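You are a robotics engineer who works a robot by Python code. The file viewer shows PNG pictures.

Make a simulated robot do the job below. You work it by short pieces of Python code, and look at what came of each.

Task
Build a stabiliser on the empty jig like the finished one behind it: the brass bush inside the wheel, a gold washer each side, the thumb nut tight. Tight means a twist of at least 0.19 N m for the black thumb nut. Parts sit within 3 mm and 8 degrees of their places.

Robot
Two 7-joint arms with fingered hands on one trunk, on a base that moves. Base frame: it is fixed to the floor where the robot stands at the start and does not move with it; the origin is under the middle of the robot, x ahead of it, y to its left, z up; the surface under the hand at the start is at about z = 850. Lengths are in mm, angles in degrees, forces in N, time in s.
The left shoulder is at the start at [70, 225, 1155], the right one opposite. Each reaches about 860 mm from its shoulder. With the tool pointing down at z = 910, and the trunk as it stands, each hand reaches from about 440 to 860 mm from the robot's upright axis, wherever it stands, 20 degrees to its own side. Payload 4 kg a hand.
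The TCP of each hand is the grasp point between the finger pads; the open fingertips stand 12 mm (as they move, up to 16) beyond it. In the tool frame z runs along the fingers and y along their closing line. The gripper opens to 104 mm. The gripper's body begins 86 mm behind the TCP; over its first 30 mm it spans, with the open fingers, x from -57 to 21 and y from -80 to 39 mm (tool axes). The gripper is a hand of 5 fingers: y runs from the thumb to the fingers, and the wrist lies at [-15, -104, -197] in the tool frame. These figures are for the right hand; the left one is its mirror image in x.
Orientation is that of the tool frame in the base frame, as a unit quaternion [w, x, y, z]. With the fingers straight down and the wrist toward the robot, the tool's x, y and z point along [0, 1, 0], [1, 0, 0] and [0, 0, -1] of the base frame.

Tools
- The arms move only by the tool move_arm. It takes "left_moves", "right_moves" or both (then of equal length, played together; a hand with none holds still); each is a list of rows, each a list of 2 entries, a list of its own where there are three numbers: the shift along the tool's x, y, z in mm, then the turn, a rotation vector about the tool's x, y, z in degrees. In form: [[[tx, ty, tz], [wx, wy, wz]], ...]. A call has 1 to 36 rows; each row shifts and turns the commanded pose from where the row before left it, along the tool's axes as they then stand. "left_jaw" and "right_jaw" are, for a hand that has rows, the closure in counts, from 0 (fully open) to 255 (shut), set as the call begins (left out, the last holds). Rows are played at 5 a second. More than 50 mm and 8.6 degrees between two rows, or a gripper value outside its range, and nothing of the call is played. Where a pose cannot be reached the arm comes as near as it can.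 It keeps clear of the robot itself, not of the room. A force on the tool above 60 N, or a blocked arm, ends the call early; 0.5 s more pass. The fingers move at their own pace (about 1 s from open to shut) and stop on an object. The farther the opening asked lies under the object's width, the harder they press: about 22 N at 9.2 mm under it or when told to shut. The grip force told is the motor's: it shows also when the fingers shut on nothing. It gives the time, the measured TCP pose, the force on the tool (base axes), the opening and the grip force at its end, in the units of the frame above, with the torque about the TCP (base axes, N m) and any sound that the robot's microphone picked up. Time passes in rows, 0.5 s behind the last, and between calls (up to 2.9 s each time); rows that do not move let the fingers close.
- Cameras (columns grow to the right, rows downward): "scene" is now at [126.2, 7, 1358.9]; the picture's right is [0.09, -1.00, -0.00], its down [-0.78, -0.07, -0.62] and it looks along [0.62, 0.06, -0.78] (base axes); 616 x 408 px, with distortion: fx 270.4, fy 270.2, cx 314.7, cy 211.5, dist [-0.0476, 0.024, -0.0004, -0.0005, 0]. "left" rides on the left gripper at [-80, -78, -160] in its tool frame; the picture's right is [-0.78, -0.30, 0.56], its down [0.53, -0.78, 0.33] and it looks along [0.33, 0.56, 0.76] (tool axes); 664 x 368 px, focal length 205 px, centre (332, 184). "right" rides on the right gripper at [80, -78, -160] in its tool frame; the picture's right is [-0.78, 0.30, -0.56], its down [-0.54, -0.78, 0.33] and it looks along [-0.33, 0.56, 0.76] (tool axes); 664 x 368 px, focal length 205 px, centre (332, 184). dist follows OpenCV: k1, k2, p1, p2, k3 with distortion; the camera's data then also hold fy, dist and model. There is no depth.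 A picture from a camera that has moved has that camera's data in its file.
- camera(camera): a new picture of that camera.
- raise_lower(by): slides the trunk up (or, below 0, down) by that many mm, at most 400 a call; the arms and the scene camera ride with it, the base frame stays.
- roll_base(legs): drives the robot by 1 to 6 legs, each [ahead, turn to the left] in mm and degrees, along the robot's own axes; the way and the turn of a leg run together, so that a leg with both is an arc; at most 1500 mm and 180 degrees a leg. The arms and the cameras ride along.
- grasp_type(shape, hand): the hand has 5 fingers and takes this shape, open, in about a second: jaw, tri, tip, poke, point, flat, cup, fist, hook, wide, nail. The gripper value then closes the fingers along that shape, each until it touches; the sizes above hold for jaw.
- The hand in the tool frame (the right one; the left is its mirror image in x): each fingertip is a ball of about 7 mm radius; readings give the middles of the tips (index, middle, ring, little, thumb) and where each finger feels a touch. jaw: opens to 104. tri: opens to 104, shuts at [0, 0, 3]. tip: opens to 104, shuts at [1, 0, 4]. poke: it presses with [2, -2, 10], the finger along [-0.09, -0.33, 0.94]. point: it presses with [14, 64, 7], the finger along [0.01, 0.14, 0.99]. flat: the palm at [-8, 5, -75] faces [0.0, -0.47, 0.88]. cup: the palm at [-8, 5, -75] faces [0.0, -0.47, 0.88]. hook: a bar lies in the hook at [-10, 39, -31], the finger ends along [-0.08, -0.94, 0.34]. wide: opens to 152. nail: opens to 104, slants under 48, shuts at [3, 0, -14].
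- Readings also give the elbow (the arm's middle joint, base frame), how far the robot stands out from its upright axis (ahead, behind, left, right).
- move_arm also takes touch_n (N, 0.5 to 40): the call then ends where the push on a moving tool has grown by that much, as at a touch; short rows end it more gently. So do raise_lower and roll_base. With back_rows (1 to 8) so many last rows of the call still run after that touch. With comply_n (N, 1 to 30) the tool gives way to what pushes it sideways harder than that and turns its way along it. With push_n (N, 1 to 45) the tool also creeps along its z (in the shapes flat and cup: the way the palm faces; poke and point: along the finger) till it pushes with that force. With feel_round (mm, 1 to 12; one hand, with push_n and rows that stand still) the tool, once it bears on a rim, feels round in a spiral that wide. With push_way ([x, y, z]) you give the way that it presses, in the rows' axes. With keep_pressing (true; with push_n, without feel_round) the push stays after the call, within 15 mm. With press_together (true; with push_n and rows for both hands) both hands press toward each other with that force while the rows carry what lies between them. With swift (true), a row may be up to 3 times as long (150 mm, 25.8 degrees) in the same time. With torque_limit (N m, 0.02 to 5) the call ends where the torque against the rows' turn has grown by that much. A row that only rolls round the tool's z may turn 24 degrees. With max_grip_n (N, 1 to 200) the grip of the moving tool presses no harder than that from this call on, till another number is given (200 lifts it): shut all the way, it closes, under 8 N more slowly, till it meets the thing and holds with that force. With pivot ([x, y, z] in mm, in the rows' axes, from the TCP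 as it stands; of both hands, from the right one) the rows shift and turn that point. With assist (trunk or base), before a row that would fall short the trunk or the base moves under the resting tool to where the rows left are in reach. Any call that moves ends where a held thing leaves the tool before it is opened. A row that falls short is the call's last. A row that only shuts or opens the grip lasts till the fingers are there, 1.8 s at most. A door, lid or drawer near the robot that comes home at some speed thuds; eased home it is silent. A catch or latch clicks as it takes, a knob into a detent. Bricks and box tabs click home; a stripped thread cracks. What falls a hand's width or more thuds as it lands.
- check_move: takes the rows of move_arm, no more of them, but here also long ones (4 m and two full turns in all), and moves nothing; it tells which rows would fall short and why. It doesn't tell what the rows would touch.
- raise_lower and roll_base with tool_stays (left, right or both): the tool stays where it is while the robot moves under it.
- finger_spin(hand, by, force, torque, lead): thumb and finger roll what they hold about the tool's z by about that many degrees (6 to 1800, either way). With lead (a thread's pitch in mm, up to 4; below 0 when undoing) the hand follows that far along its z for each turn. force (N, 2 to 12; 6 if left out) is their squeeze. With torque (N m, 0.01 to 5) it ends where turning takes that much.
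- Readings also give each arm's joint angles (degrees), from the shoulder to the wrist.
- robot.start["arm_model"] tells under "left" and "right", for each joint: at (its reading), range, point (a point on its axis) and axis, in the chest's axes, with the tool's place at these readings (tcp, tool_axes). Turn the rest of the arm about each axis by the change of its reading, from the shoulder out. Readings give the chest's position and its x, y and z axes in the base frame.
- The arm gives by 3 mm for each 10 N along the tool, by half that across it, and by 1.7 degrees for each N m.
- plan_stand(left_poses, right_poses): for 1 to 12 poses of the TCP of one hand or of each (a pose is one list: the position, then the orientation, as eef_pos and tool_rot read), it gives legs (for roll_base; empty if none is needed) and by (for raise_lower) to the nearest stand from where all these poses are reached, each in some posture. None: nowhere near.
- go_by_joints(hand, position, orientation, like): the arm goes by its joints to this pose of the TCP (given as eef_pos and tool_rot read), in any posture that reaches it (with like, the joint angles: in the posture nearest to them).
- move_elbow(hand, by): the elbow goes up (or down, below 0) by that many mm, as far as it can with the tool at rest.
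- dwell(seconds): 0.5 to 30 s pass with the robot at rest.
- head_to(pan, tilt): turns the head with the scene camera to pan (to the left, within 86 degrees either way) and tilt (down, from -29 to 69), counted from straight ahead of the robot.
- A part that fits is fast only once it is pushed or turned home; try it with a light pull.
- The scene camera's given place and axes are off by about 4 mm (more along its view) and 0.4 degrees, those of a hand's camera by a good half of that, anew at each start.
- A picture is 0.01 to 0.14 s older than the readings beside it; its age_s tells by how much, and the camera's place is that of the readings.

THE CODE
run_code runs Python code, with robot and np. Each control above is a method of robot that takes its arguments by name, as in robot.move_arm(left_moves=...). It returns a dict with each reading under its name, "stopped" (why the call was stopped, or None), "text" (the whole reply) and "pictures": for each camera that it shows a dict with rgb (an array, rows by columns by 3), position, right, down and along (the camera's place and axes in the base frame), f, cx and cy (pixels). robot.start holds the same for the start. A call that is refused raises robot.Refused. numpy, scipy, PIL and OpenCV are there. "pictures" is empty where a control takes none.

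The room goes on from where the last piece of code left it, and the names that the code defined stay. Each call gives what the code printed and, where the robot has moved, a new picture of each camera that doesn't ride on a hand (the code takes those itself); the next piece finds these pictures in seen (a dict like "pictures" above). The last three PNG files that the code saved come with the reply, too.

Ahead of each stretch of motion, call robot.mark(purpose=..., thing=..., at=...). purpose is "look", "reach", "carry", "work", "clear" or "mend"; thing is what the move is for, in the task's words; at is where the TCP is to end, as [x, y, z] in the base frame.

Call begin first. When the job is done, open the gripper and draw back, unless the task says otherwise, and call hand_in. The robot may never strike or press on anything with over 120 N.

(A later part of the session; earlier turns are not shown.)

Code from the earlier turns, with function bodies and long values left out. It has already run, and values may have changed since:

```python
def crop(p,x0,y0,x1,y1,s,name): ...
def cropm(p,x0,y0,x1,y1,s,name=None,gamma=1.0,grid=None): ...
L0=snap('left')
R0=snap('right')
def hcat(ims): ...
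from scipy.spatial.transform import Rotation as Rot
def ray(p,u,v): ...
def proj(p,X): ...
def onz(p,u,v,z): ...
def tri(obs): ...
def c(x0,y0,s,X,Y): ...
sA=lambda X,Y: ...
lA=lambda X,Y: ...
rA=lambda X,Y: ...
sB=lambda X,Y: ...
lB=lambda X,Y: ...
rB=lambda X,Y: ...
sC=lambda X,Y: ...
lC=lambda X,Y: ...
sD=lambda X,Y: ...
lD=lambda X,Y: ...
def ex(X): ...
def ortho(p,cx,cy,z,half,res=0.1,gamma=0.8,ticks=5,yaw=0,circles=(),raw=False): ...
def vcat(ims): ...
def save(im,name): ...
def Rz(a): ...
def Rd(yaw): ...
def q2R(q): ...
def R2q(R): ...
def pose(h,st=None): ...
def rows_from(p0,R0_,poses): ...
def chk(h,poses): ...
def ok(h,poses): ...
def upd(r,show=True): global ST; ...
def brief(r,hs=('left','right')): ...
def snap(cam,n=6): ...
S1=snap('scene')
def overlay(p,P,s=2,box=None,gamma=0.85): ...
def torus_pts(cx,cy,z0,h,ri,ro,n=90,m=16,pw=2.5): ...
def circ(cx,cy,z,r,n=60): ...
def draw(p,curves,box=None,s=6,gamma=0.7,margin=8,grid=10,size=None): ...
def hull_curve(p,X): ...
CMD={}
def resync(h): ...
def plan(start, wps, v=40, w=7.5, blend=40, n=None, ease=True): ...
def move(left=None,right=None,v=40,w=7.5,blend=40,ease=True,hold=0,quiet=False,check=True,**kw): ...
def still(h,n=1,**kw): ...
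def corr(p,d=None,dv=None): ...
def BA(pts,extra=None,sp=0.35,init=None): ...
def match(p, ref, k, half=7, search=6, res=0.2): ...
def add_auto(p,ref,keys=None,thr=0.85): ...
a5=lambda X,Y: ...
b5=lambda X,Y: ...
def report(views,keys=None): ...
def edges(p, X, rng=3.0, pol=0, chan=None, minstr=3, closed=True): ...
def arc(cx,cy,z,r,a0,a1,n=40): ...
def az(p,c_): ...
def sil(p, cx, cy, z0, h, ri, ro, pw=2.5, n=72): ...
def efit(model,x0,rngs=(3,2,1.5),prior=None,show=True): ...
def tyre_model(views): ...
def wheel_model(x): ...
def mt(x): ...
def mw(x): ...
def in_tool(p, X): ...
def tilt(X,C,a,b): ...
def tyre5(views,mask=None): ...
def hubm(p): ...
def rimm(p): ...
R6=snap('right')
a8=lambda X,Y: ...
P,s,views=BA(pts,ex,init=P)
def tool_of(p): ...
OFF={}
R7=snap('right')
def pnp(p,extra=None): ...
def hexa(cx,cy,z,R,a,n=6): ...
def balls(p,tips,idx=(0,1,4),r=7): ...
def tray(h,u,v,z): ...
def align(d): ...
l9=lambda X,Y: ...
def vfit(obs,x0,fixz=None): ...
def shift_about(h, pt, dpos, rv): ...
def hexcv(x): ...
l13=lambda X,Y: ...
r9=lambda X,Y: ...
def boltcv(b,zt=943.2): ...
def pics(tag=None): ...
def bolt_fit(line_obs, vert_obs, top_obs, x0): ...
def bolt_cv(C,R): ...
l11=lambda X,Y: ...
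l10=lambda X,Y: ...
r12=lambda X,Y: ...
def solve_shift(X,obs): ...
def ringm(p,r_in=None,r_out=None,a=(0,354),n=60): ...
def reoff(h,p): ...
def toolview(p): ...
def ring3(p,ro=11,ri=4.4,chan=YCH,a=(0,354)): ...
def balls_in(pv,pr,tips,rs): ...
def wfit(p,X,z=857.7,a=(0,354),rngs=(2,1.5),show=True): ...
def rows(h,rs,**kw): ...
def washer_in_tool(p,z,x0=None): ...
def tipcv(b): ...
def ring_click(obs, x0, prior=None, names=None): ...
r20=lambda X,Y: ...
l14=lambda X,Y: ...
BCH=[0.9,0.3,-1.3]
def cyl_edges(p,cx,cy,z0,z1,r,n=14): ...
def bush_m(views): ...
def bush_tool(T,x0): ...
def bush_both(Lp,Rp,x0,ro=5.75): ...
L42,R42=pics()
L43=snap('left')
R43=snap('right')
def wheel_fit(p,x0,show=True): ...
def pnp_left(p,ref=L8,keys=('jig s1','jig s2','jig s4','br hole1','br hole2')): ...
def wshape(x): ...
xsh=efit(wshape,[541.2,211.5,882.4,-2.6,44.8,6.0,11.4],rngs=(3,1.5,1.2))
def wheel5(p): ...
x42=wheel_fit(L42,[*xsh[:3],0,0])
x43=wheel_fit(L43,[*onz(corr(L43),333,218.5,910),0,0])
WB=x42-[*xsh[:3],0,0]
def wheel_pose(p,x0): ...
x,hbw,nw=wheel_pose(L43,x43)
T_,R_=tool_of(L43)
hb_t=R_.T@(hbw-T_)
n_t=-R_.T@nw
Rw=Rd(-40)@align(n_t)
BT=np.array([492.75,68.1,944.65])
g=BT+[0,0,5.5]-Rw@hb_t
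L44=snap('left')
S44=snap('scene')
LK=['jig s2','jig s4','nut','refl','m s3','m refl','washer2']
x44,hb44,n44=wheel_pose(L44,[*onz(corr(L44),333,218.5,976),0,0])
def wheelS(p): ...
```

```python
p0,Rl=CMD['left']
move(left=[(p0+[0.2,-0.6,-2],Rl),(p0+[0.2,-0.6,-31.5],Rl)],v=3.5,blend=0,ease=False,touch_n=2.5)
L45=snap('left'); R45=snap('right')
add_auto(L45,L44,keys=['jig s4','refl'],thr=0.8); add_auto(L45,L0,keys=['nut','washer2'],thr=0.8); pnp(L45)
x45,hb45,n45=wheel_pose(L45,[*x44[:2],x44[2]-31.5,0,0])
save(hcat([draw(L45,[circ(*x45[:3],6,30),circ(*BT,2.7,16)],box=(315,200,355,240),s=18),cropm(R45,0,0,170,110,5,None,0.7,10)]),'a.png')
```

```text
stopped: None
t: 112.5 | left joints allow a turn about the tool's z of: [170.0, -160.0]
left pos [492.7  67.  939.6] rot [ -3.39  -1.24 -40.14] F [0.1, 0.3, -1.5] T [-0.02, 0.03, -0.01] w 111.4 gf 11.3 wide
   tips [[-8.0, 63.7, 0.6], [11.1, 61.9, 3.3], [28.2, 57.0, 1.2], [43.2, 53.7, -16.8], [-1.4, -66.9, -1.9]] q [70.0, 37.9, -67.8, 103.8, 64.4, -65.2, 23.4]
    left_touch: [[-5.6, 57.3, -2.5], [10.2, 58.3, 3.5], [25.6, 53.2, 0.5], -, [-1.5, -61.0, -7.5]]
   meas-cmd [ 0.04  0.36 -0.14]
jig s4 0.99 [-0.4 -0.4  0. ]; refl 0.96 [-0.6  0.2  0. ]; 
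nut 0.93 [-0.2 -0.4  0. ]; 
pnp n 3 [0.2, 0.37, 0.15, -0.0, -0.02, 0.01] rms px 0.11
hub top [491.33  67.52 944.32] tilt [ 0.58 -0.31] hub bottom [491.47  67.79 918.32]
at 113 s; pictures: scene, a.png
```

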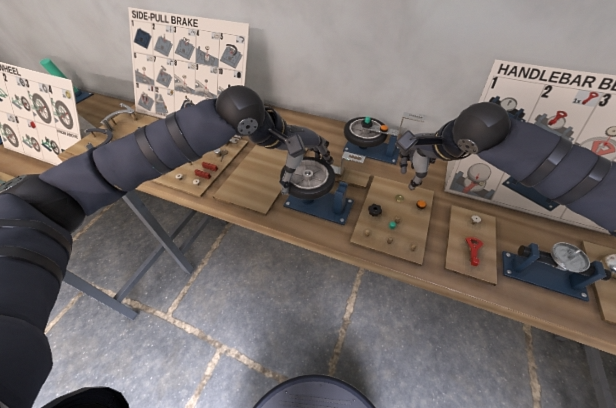

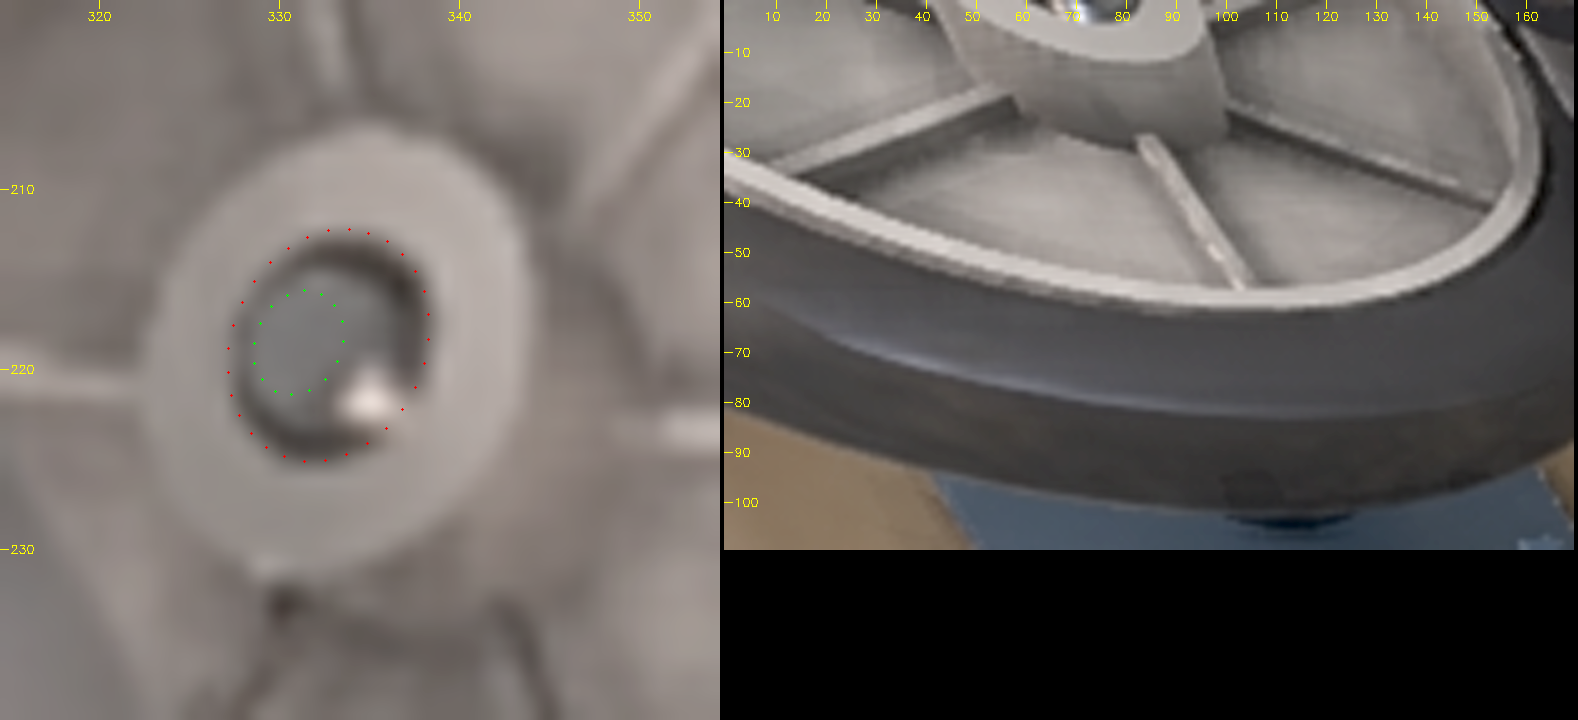

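```python
p0,Rl=CMD['left']
move(left=[(p0+[1.4,0.35,0],Rl),(p0+[1.5,0.35,-12],Rl)],v=1.5,blend=0,ease=False,touch_n=3)
L46=snap('left')
add_auto(L46,L45,keys=['jig s4','nut'],thr=0.8); add_auto(L46,L44,keys=['refl'],thr=0.8); pnp(L46)
x46,hb46,n46=wheel_pose(L46,[*onz(corr(L46),333,218.5,pose('left')[0][2]+4.8),0,0])
save(draw(L46,[circ(*x46[:3],6,30),circ(*BT,2.7,16)],box=(305,195,365,245),s=16),'a.png')
```

```text
stopped: stopped in row 4 (left hand): the force on the tool changed by as much as was asked; the commanded pose now lies on the row's line, as far along as the tool got
t: 113.8 | left joints allow a turn about the tool's z of: [170.0, -160.0] | stopped in row 4 (left hand): the force on the tool changed by as much as was asked; the commanded pose now lies on the row's line, as far along as the tool got
left pos [495.   66.9 938. ] rot [ -3.39  -1.24 -40.14] F [-0.2, 0.4, -1.5] T [-0.01, 0.04, 0.01] w 114.6 gf 8.8 wide
   tips [[-6.9, 63.1, 1.6], [11.1, 61.9, 3.3], [28.2, 57.0, 1.2], [43.2, 53.7, -16.8], [0.6, -67.7, -3.0]] q [69.9, 37.8, -67.8, 103.3, 64.4, -65.0, 23.0]
    left_touch: [[-6.2, 57.1, -2.7], [10.1, 58.0, 3.1], [25.7, 52.1, -0.8], -, [-0.2, -61.0, -7.7]]
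   meas-cmd [0. 0. 0.]
jig s4 0.99 [ 0. -1.  0.]; 
refl 0.97 [-0.4  0.4  0. ]; 
pnp n 2 [-0.04, 0.71, 0.4, -0.01, -0.01, -0.0] rms px 0.25
hub top [493.77  68.88 943.46] tilt [0.02 0.39] hub bottom [493.59  68.89 917.46]
at 114 s; pictures: scene, a.png
```

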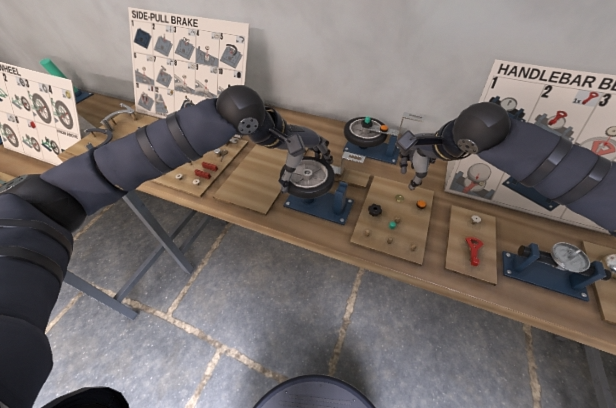

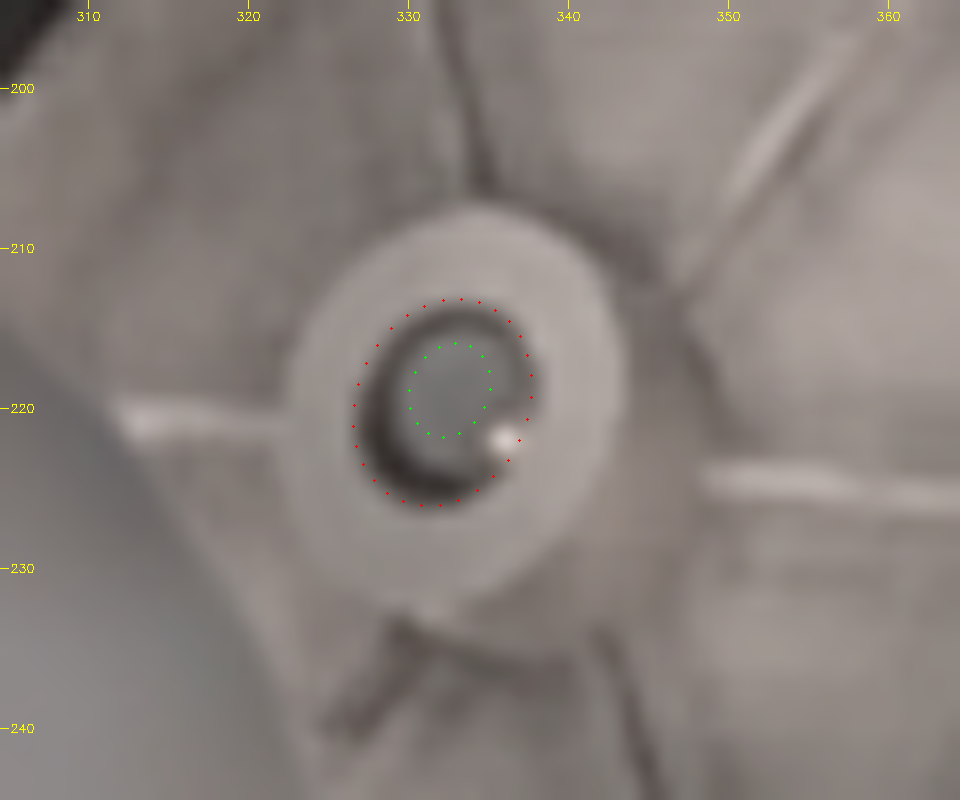

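```python
p0,Rl=CMD['left']
move(left=[(p0+[-1.05,-0.7,0.3],Rl),(p0+[-1.05,-0.7,-9],Rl)],v=1.3,blend=0,ease=False,touch_n=3)
L47=snap('left')
add_auto(L47,L45,keys=['jig s4','nut'],thr=0.8); add_auto(L47,L44,keys=['refl'],thr=0.8); pnp(L47)
x47,hb47,n47=wheel_pose(L47,[*onz(corr(L47),333,218.5,pose('left')[0][2]+4.8),0,0])
save(draw(L47,[circ(*x47[:3],6,30),circ(*BT,2.7,16)],box=(305,195,365,245),s=16),'a.png')
```

```text
stopped: stopped in row 5 (left hand): the force on the tool changed by as much as was asked; the commanded pose now lies on the row's line, as far along as the tool got
t: 115.3 | left joints allow a turn about the tool's z of: [170.0, -160.0] | stopped in row 5 (left hand): the force on the tool changed by as much as was asked; the commanded pose now lies on the row's line, as far along as the tool got
left pos [493.9  66.2 938.8] rot [ -3.39  -1.41 -40.04] F [-0.1, 0.2, -0.7] T [0.02, -0.01, 0.01] w 110.7 gf 10.7 wide
   tips [[-6.9, 64.3, 2.1], [12.5, 63.1, 3.1], [28.9, 58.8, 1.3], [43.2, 53.7, -16.8], [-0.9, -66.2, -2.0]] q [69.9, 37.7, -67.7, 103.5, 64.2, -65.1, 23.3]
    left_touch: [[-6.4, 59.2, -0.8], [10.5, 57.2, 1.7], [26.9, 53.5, -0.7], -, [-2.3, -60.7, -8.6]]
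   meas-cmd [0. 0. 0.]
jig s4 1.0 [-0.8 -0.6  0. ]; nut 0.93 [-0.4 -0.4  0. ]; 
refl 0.96 [-1.4  0.4  0. ]; 
pnp n 3 [0.42, 0.53, 0.29, -0.01, -0.04, 0.03] rms px 0.22
hub top [492.99  66.38 942.21] tilt [ 1.91 -1.37] hub bottom [493.61  67.24 916.24]
at 116 s; pictures: scene, a.png
```

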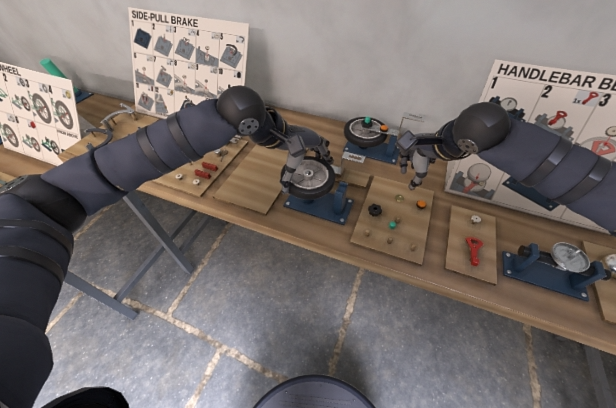

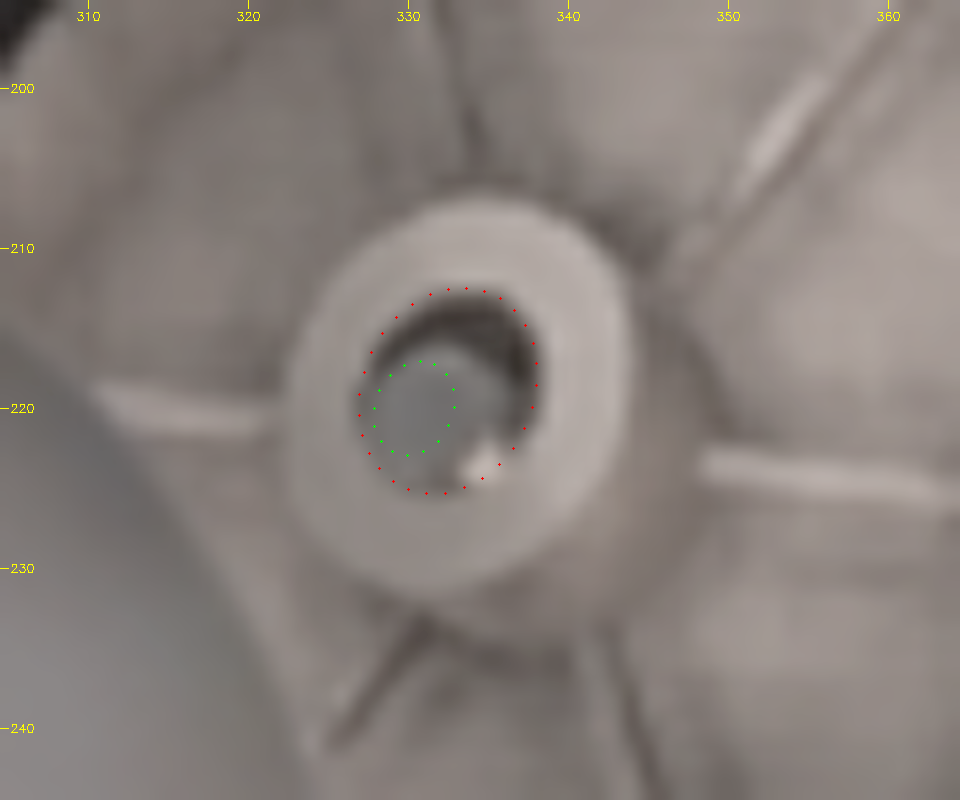

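```python
def bush_on(x):
    out=[]
    for p in (L42,R42):
        a=az(p,x); C=np.array([x[0],x[1],903])
        for e in cyl_edges(p,x[0],x[1],900 if p is R42 else 903,x[2]-1,x[3]): out.append((p,e,-1,BCH,1.5,C))
    return out
xbo=efit(bush_on,[492.8,68.1,916.5,5.5],rngs=(2,1.2),prior=lambda x:[(x[2]-916.5)*5])
BUC=xbo[:2]
CMD['left']=tool_of(L47); OFF['left']=np.zeros(3)
d=BUC-hb47[:2]; print(d)
p0,Rl=CMD['left']
tg=shift_about('left',hb47,[d[0],d[1],1.5],[-x47[3],-x47[4],0])
move(left=[(p0+[0,0,1.3],Rl),tg],v=1.3,w=1.2,blend=0,ease=False,hold=1)
def lw(z0):
    L=snap('left'); add_auto(L,L45,keys=['jig s4','nut'],thr=0.8); add_auto(L,L44,keys=['refl'],thr=0.8); pnp(L)
    return (L,)+wheel_pose(L,[*onz(corr(L),333,218.5,z0),0,0])
L48,x48,hb48,n48=lw(pose('left')[0][2]+4.8)
save(draw(L48,[circ(*x48[:3],6,30),circ(*BT,2.7,16)],box=(305,195,365,245),s=16),'a.png')
```

```text
fit [492.4, 68.43, 916.5, 5.56] rms 0.34 n [14, 14, 14, 14]
[-1.21  1.18]
stopped: None
t: 116.9 | left joints allow a turn about the tool's z of: [170.0, -160.0]
left pos [492.8  67.8 939.9] rot [ -5.63  -0.83 -39.97] F [-0.3, 0.7, -2.1] T [0.01, 0.02, 0.0] w 110.4 gf 9.9 wide
   tips [[-6.2, 63.8, 0.7], [12.5, 63.1, 3.1], [28.9, 58.8, 1.3], [43.2, 53.7, -16.8], [-0.9, -66.2, -2.0]] q [69.3, 38.5, -66.7, 103.0, 66.5, -64.2, 22.4]
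    left_touch: [[-6.1, 59.8, -0.4], [10.9, 57.7, 3.3], [26.3, 52.8, -0.8], -, [-0.6, -60.9, -7.3]]
   meas-cmd [0.68 0.85 1.03]
jig s4 0.98 [0.6 0.4 0. ]; 
refl 0.96 [0. 2. 0.]; 
pnp n 2 [-0.56, -0.09, 0.63, -0.05, 0.01, -0.01] rms px 0.19
hub top [491.9   69.3  943.52] tilt [ 1.87 -1.6 ] hub bottom [492.63  70.15 917.54]
at 117 s; pictures: scene, a.png
```

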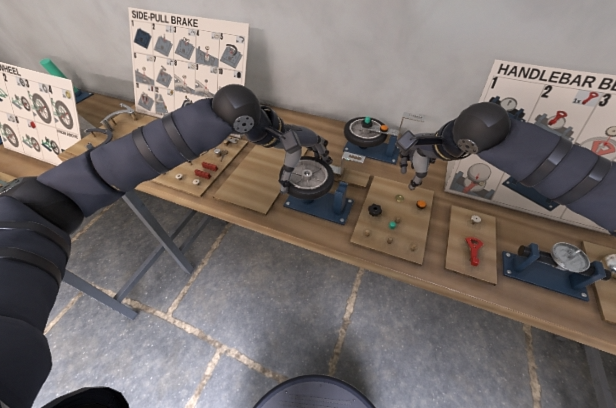

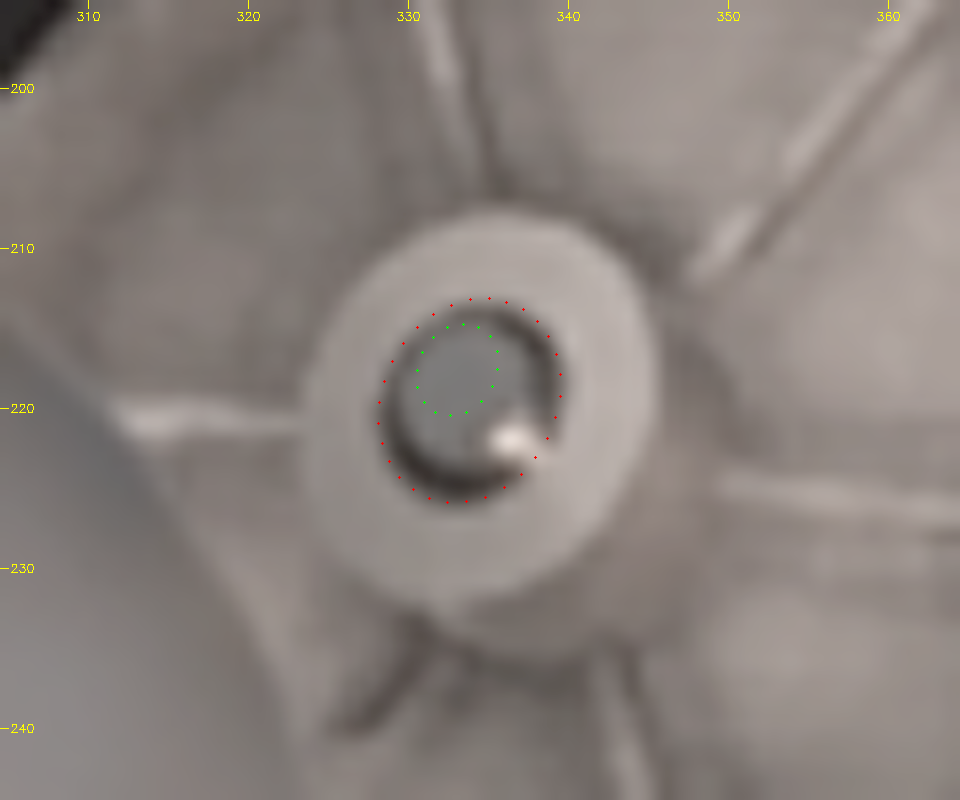

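```python
p0,Rl=CMD['left']
move(left=[(p0+[-0.7,-1.35,0],Rl),(p0+[-0.7,-1.35,-4.5],Rl)],v=1.5,blend=0,ease=False,hold=1)
L49,x49,hb49,n49=lw(pose('left')[0][2]+4.8)
save(draw(L49,[circ(*x49[:3],6,30),circ(*BT,2.7,16)],box=(305,195,365,245),s=16),'a.png')
```

```text
stopped: None
t: 119.1 | left joints allow a turn about the tool's z of: [170.0, -160.0]
left pos [491.5  66.6 938.7] rot [ -5.71  -1.08 -39.97] F [0.1, -1.1, 3.9] T [-0.05, -0.04, 0.0] w 111.5 gf 12.8 wide
   tips [[-6.9, 62.3, 1.9], [12.3, 61.6, 2.7], [27.7, 57.2, 1.8], [43.2, 53.7, -16.8], [-0.9, -66.2, -2.0]] q [69.0, 38.4, -66.8, 103.2, 66.2, -63.9, 22.6]
    left_touch: [[-6.4, 58.1, 0.0], [9.8, 58.1, 3.0], [26.6, 53.1, -2.2], -, [-1.0, -61.6, -6.2]]
   meas-cmd [0.08 1.   4.33]
jig s4 0.98 [-0.4 -1.4  0. ]; nut 0.97 [-0.2 -1.   0. ]; 
refl 0.96 [-0.6 -0.8  0. ]; 
pnp n 3 [0.21, 1.02, 0.1, 0.02, -0.02, 0.01] rms px 0.15
hub top [490.73  67.16 944.39] tilt [ 1.39 -0.69] hub bottom [491.04  67.79 918.4 ]
at 119 s; pictures: scene, a.png
```

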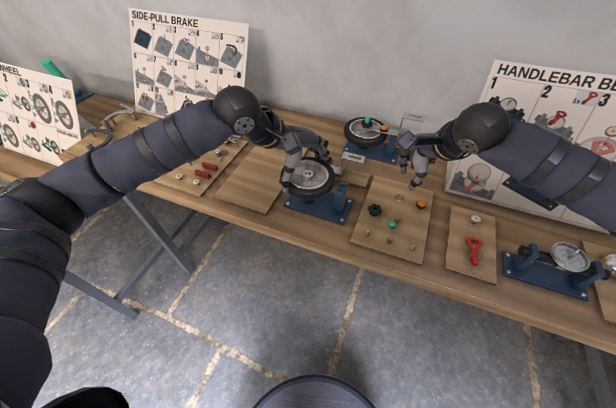

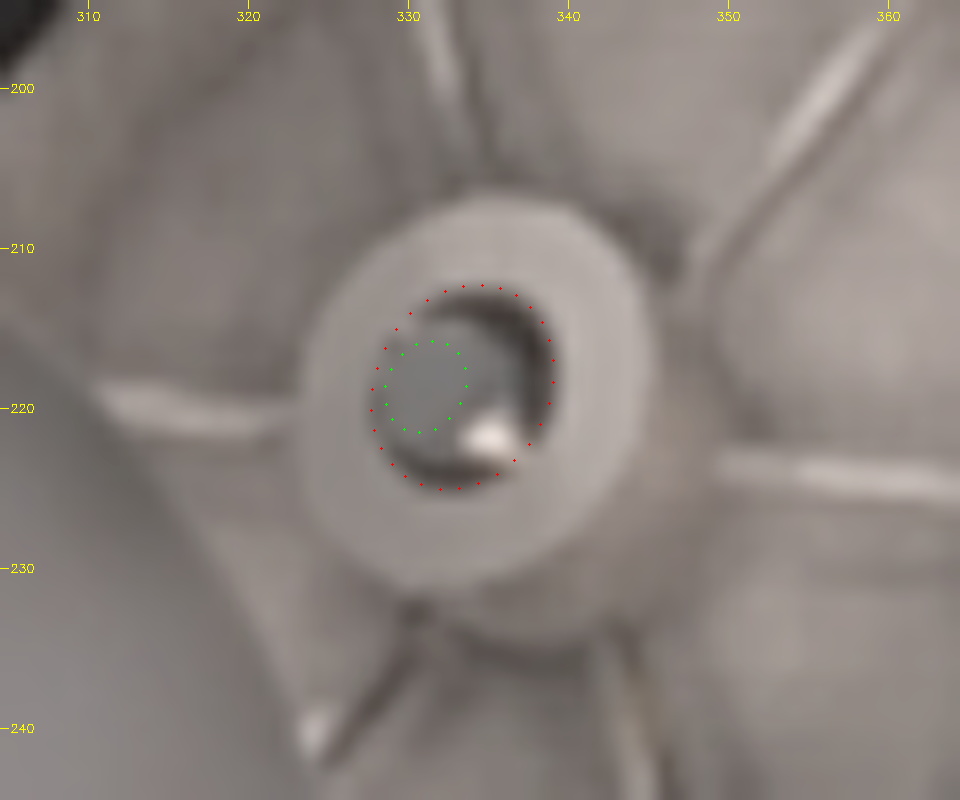

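```python
def rpic(ref=R7,keys=('jig s3','jig s4','nut','br hole1','br hole2','jig s1','jig s2')):
    R=snap('right'); add_auto(R,ref,keys=[k for k in keys],thr=0.85); pnp(R); return R
add_auto(R43,R7,keys=['jig s3','jig s4','nut','br hole1','br hole2','jig s2'],thr=0.85); add_auto(R43,R6,keys=['jig s1'],thr=0.85); pnp(R43)
R49=rpic(R43,('jig s3','jig s4','nut','br hole2'))
def bush_on3(x):
    out=[]
    for p in (L42,R42,R43):
        C=np.array([x[0],x[1],903])
        for e in cyl_edges(p,x[0],x[1],903,x[2]-1,x[3]): out.append((p,e,-1,BCH,1.5,C))
    return out
xbo=efit(bush_on3,[492.4,68.4,916.5,5.5],rngs=(2,1.2),prior=lambda x:[(x[2]-916.5)*5])
def wheel_st(Lp,Rp):
    def m(x):
        out=wheel5(Lp)(x); C=np.array(x[:3]); a=az(Rp,C); f=lambda X:tilt(X,C,x[3],x[4]); Cr=C+[0,0,xsh[3]]
        out+=[(Rp,f(arc(*Cr,xsh[4],a+80,a+280,70)),-1,None,3,Cr),(Rp,f(arc(*C,xsh[6],a+100,a+260,24)),-1,None,2,C)]
        return out
    return m
xst=efit(wheel_st(L49,R49),[491.9,67.1,942.8,1.4,-0.7],rngs=(4,2,1.5))
n=Rot.from_rotvec(np.radians([xst[3],xst[4],0])).apply([0,0,1]); print('hub bottom',xst[:3]-26*n)
save(vcat([draw(R49,[m[1] for m in wheel_st(L49,R49)(xst) if m[0] is R49],box=(0,0,180,80),s=7),draw(R43,[m[1] for m in bush_on3(xbo) if m[0] is R43]+[circ(xbo[0],xbo[1],916.5,5.56,24)],box=(50,0,140,80),s=7)]),'a.png')
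```

```text
jig s3 0.98 [0.4 0.6 0. ]; jig s4 0.98 [0.2 0.8 0. ]; nut 0.9 [0.2 0.  0. ]; br hole1 0.97 [0.6 1.2 0. ]; br hole2 0.98 [0.4 1.  0. ]; jig s2 0.98 [0.2 1.  0. ]; 
jig s1 0.95 [0.6 0.8 0. ]; 
pnp n 7 [-0.09, -0.27, -0.58, -0.02, 0.01, -0.02] rms px 0.2
jig s3 0.99 [0.4 0.6 0. ]; jig s4 1.0 [0.2 0.8 0. ]; nut 0.98 [0.2 0.  0. ]; br hole2 0.99 [0.4 1.  0. ]; 
pnp n 4 [-0.08, -0.2, -0.7, -0.03, 0.01, -0.03] rms px 0.2
fit [492.89, 67.94, 916.5, 5.7] rms 0.41 n [13, 14, 14, 13, 14, 14]
fit [491.27, 66.94, 943.31, 1.36, -0.59] rms 0.29 n [35, 24, 59, 50, 19]
hub bottom [491.54  67.56 917.31]
at 119 s; pictures: a.png
```

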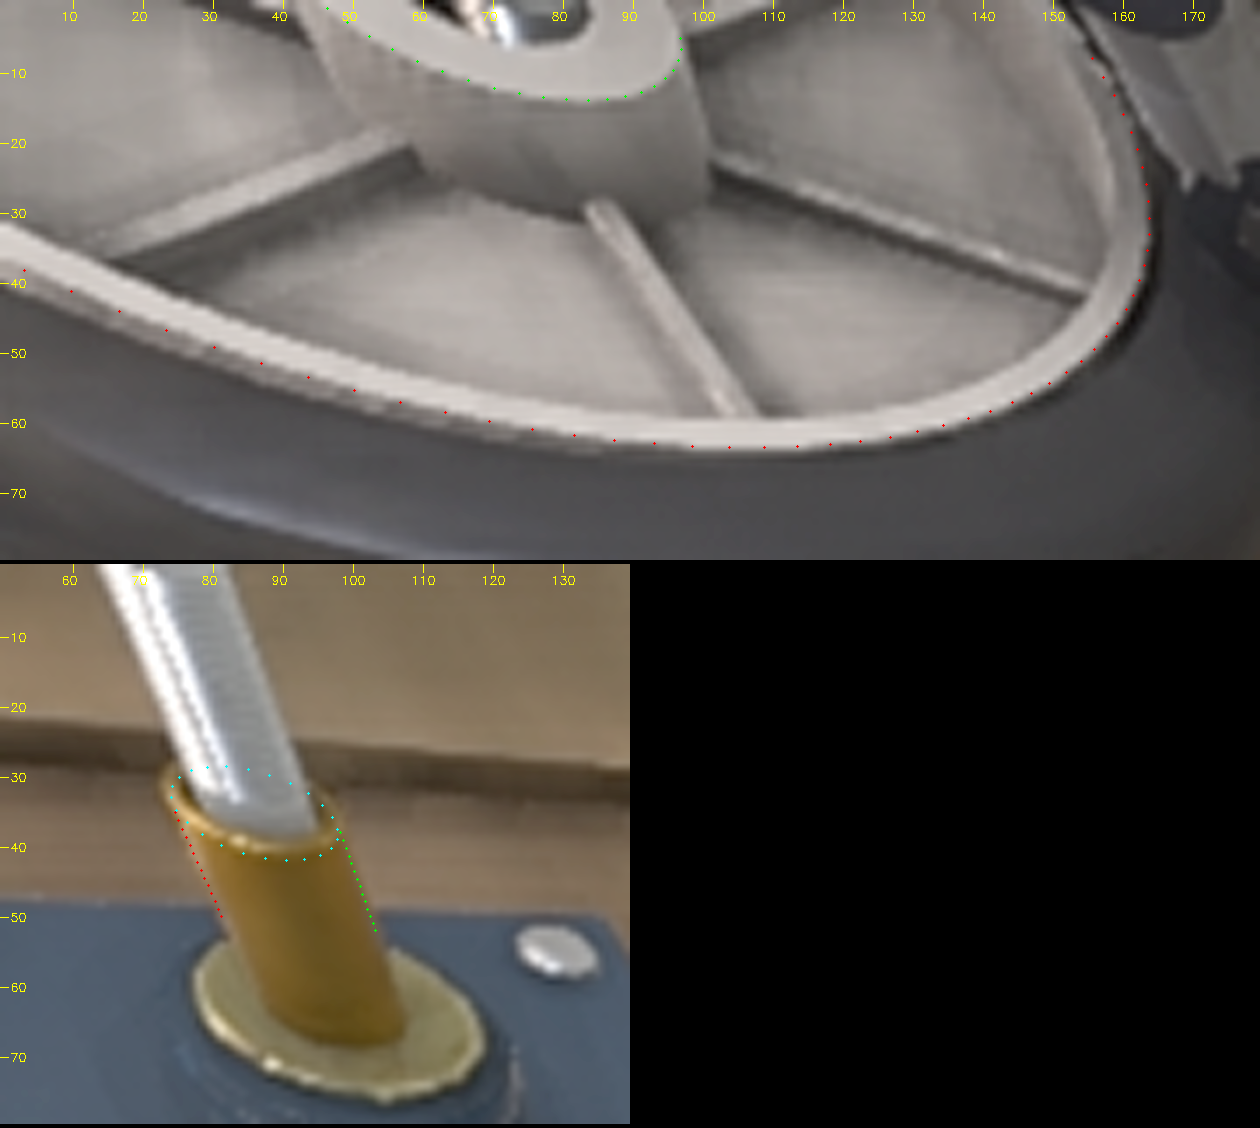

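```python
BUC=np.array([492.85,68.05])
p0,Rl=CMD['left']
move(left=[(p0+[0,0,4.6],Rl),(p0+[1.3,0.45,4.6],Rl)],v=2.3,blend=0,ease=False,hold=1)
def wst(x0):
    L=snap('left'); add_auto(L,L45,keys=['jig s4','nut'],thr=0.8); add_auto(L,L44,keys=['refl'],thr=0.8); pnp(L)
    R=rpic(R43,('jig s3','jig s4','nut','br hole2'))
    x=efit(wheel_st(L,R),x0,rngs=(4,2,1.5)); n=Rot.from_rotvec(np.radians([x[3],x[4],0])).apply([0,0,1]); hb=x[:3]-26*n; print('hub bottom',hb,'to go',BUC-hb[:2]); return L,R,x,hb
L50,R50,x50,hb50=wst(xst+[1.3,0.45,0.5,0,0])
save(hcat([draw(L50,[circ(*x50[:3],6,30),circ(*BT,2.7,16)],box=(310,200,355,240),s=14),draw(R50,[m[1] for m in wheel_st(L50,R50)(x50) if m[0] is R50],box=(0,0,180,80),s=5)]),'a.png')
```

```text
stopped: None
t: 120.3 | left joints allow a turn about the tool's z of: [170.0, -160.0]
left pos [493.4  67.3 939.6] rot [ -5.63  -0.83 -39.97] F [-0.5, -0.6, -1.5] T [-0.01, -0.01, 0.03] w 111.7 gf 11.7 wide
   tips [[-6.0, 63.2, 1.3], [12.3, 61.6, 2.7], [27.7, 57.2, 1.8], [43.2, 53.7, -16.8], [-0.9, -66.2, -2.0]] q [69.3, 38.3, -66.7, 102.9, 66.5, -64.3, 22.4]
    left_touch: [[-6.4, 57.7, 1.2], [10.4, 57.8, 3.0], [26.6, 52.6, -1.4], -, [-1.1, -61.1, -6.1]]
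   meas-cmd [0.68 1.25 0.63]
jig s4 0.98 [-0.4 -0.6  0. ]; 
refl 0.96 [-0.2 -0.2  0. ]; 
pnp n 2 [0.21, 0.42, 0.1, 0.01, -0.02, -0.01] rms px 0.12
jig s3 0.99 [0.4 0.4 0. ]; jig s4 1.0 [0.2 0.8 0. ]; nut 0.97 [ 0.2 -0.2  0. ]; br hole2 0.99 [0.4 1.  0. ]; 
pnp n 4 [-0.05, -0.07, -0.86, -0.02, 0.0, -0.03] rms px 0.25
fit [492.65, 68.2, 943.51, 2.63, -1.39] rms 0.28 n [35, 24, 59, 50, 17]
hub bottom [493.28  69.39 917.55] to go [-0.43 -1.34]
at 120 s; pictures: scene, a.png
```

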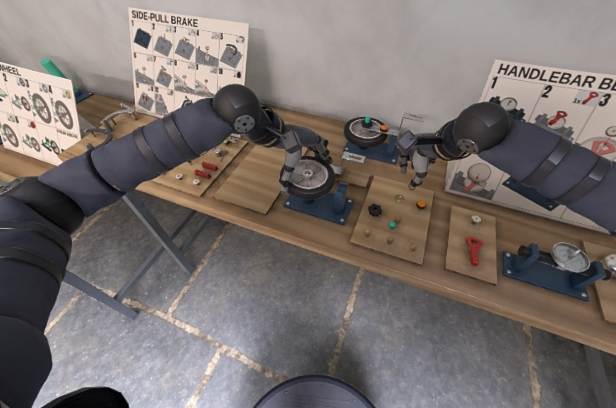

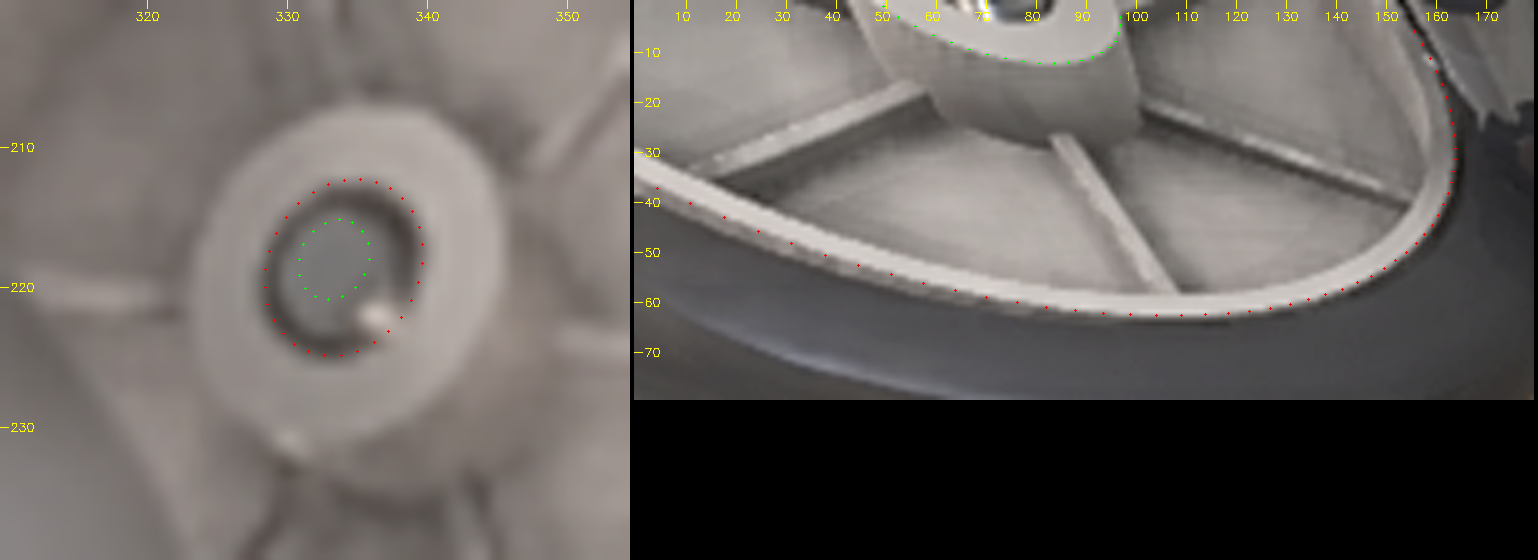

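```python
p0,Rl=CMD['left']
d=BUC-hb50[:2]
move(left=[(p0+[0,0,0.7],Rl),(p0+[d[0],d[1],0.7],Rl),(p0+[d[0],d[1],-4.3],Rl)],v=1.2,blend=0,ease=False,hold=1)
L51,R51,x51,hb51=wst(np.r_[x50[:2]+d,pose('left')[0][2]+4.2,x50[3:]])
save(hcat([draw(L51,[circ(*x51[:3],6,30),circ(*BT,2.7,16)],box=(310,200,355,240),s=14),draw(R51,[m[1] for m in wheel_st(L51,R51)(x51) if m[0] is R51],box=(0,0,180,80),s=5)]),'a.png')
```

```text
stopped: None
t: 122.3 | left joints allow a turn about the tool's z of: [170.0, -160.0]
left pos [492.7  65.3 938.1] rot [ -5.71  -1.08 -39.97] F [0.5, -0.4, 3.2] T [-0.02, -0.03, -0.01] w 113.1 gf 13.1 wide
   tips [[-6.3, 62.8, 1.1], [10.7, 61.7, 2.7], [27.7, 57.2, 1.8], [43.2, 53.7, -16.8], [0.5, -67.5, -2.9]] q [69.0, 38.1, -66.8, 103.0, 66.0, -64.0, 22.6]
    left_touch: [[-6.2, 58.0, 1.1], [10.4, 57.9, 2.9], [26.2, 52.9, 0.6], -, [-0.6, -60.0, -6.0]]
   meas-cmd [0.4  0.6  3.43]
jig s4 0.98 [ 1.  -0.8  0. ]; 
refl 0.97 [0.6 0.  0. ]; 
pnp n 2 [-0.73, 0.49, 0.13, -0.0, 0.02, -0.0] rms px 0.19
jig s3 0.99 [0.4 0.4 0. ]; jig s4 1.0 [0.2 0.8 0. ]; nut 0.98 [0.2 0.  0. ]; br hole2 0.99 [0.4 1.  0. ]; 
pnp n 4 [-0.06, -0.14, -0.75, -0.03, 0.01, -0.03] rms px 0.21
fit [491.78, 65.94, 942.76, 3.56, -1.98] rms 0.27 n [34, 24, 59, 50, 21]
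hub bottom [492.67  67.56 916.83] to go [0.18 0.49]
at 122 s; pictures: scene, a.png
```

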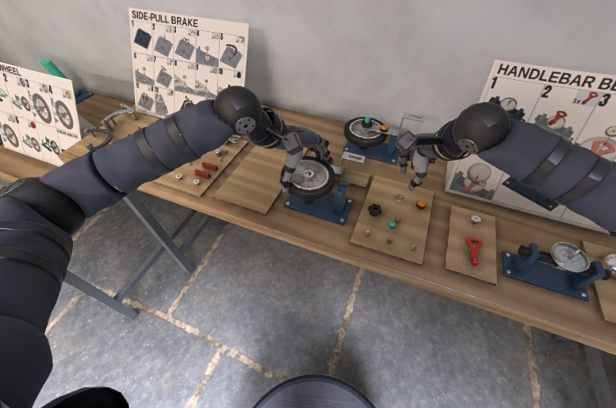

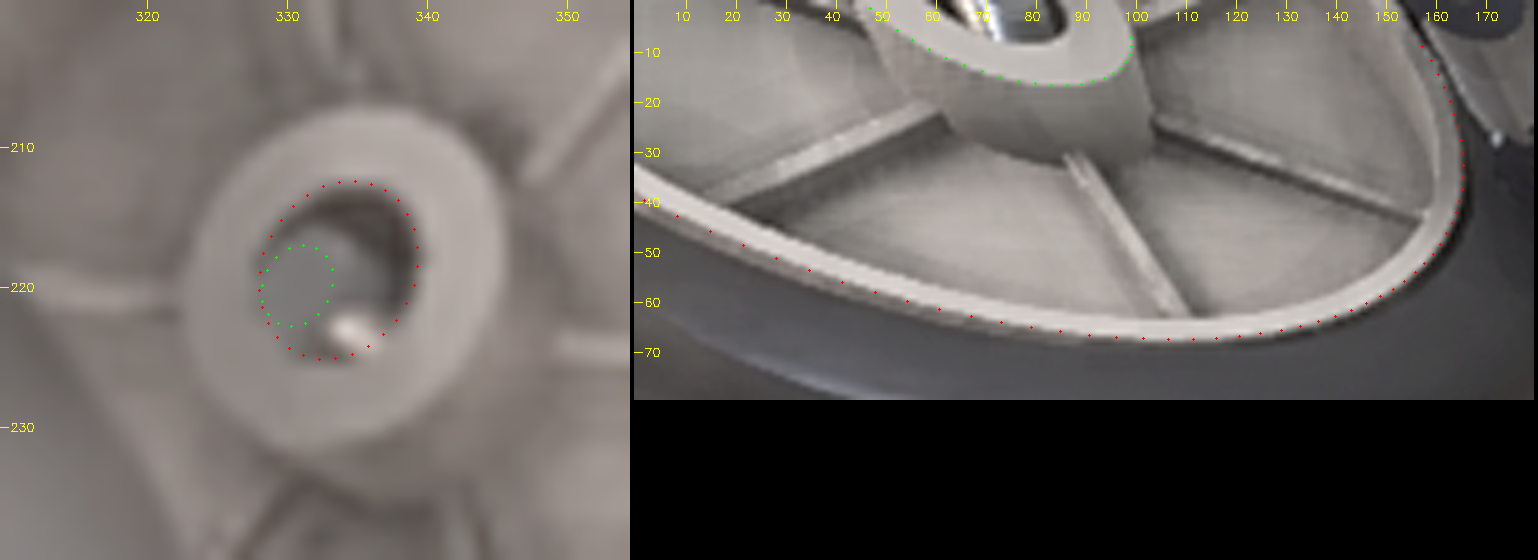

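```python
p0,Rl=CMD['left']
move(left=[(p0+[1.0,1.8,0.5],Rl)],v=0.5,ease=False,hold=2)
L52,R52,x52,hb52=wst(np.r_[x51[:2]+[1,1.8],pose('left')[0][2]+4.5,2,-1])
save(hcat([draw(L52,[circ(*x52[:3],6,30),circ(*BT,2.7,16)],box=(310,200,355,240),s=14),draw(R52,[m[1] for m in wheel_st(L52,R52)(x52) if m[0] is R52],box=(0,0,180,80),s=5)]),'a.png')
```

```text
stopped: None
t: 124.2 | left joints allow a turn about the tool's z of: [170.0, -160.0]
left pos [492.6  67.3 935.3] rot [ -5.63  -0.99 -39.97] F [0.1, -1.7, -1.4] T [-0.01, -0.01, -0.02] w 111.0 gf 10.5 wide
   tips [[-6.7, 62.4, 0.6], [10.7, 61.7, 2.7], [27.7, 57.2, 1.8], [43.2, 53.7, -16.8], [-1.0, -66.9, -0.7]] q [68.7, 38.3, -66.8, 102.7, 66.2, -63.8, 22.1]
    left_mean force: [0.02, -0.54, -0.97]
    left_touch: [[-6.7, 58.4, 2.4], [10.1, 58.4, 3.0], [26.2, 52.5, 1.7], -, [-1.5, -60.6, -6.7]]
   meas-cmd [-0.7   0.8   0.13]
jig s4 0.97 [-0.4 -2.2  0. ]; nut 0.96 [ 0.  -2.2  0. ]; 
refl 0.97 [-0.6 -2.6  0. ]; 
pnp n 3 [0.3, 1.63, -0.31, 0.06, -0.01, 0.04] rms px 0.17
jig s3 0.99 [0.4 0.4 0. ]; jig s4 1.0 [0.2 0.8 0. ]; nut 0.97 [0.4 0.2 0. ]; br hole2 0.99 [0.4 1.  0. ]; 
pnp n 4 [-0.16, -0.25, -0.61, -0.03, 0.0, -0.03] rms px 0.18
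fit [492.66, 68.19, 938.6, 4.01, -1.88] rms 0.3 n [26, 24, 59, 51, 21]
hub bottom [493.52  70.01 912.68] to go [-0.67 -1.96]
at 124 s; pictures: scene, a.png
```

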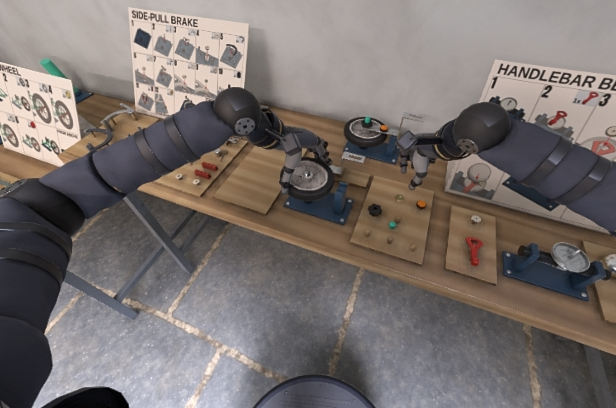

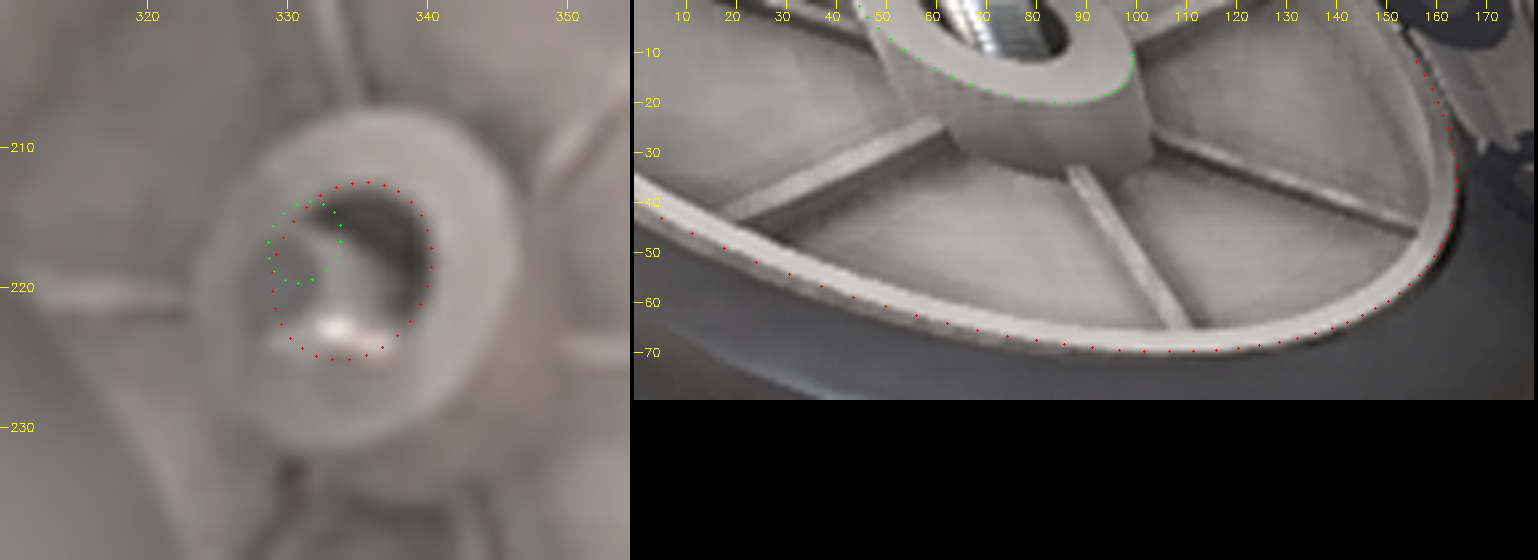

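```python
CMD['left']=tool_of(L52)
t1=shift_about('left',x52[:3],[0.1,-0.1,-2],[-3.6,1.7,0])
move(left=[t1,(t1[0]+[0,0,-24],t1[1])],v=2.4,w=1.5,blend=0,ease=False,touch_n=6)
L53,R53,x53,hb53=wst(np.r_[BUC,pose('left')[0][2]+3.5,0,0])
save(hcat([draw(L53,[circ(*x53[:3],6,30),circ(*BT,2.7,16)],box=(305,195,355,240),s=13),draw(R53,[m[1] for m in wheel_st(L53,R53)(x53) if m[0] is R53],box=(0,0,180,130),s=5)]),'a.png')
```

```text
stopped: None
t: 127.3 | left joints allow a turn about the tool's z of: [160.0, -170.0]
left pos [494.8  67.7 912.1] rot [ -9.61  -0.33 -39.92] F [-0.4, 0.0, 3.1] T [0.01, 0.01, -0.01] w 112.1 gf 12.4 wide
   tips [[-6.4, 65.0, 0.2], [11.7, 64.2, 1.5], [27.3, 57.8, 1.2], [43.2, 53.7, -16.8], [-1.2, -65.1, -1.1]] q [65.0, 39.0, -66.1, 100.8, 67.9, -59.5, 19.7]
    left_touch: [[-5.9, 60.2, 1.4], [10.1, 59.2, 1.9], [27.3, 53.3, -1.3], -, [-1.4, -59.7, -4.3]]
   meas-cmd [1.56 0.3  2.52]
jig s4 0.99 [ 0.4 -1.2  0. ]; nut 0.88 [ 0.4 -0.8  0. ]; 
refl 0.95 [ 0.4 -0.6  0. ]; 
pnp n 3 [-0.3, 0.83, 0.05, 0.01, 0.01, -0.02] rms px 0.14
jig s3 0.99 [0.4 0.4 0. ]; jig s4 1.0 [0.2 0.8 0. ]; nut 0.98 [0.2 0.  0. ]; br hole2 0.99 [0.2 0.8 0. ]; 
pnp n 4 [-0.09, -0.17, -0.59, -0.02, -0.0, -0.02] rms px 0.22
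fit [493.95, 67.25, 916.63, -0.73, 0.93] rms 0.29 n [29, 18, 61, 56, 23]
hub bottom [493.53  66.92 890.64] to go [-0.68  1.13]
at 127 s; pictures: scene, a.png
```

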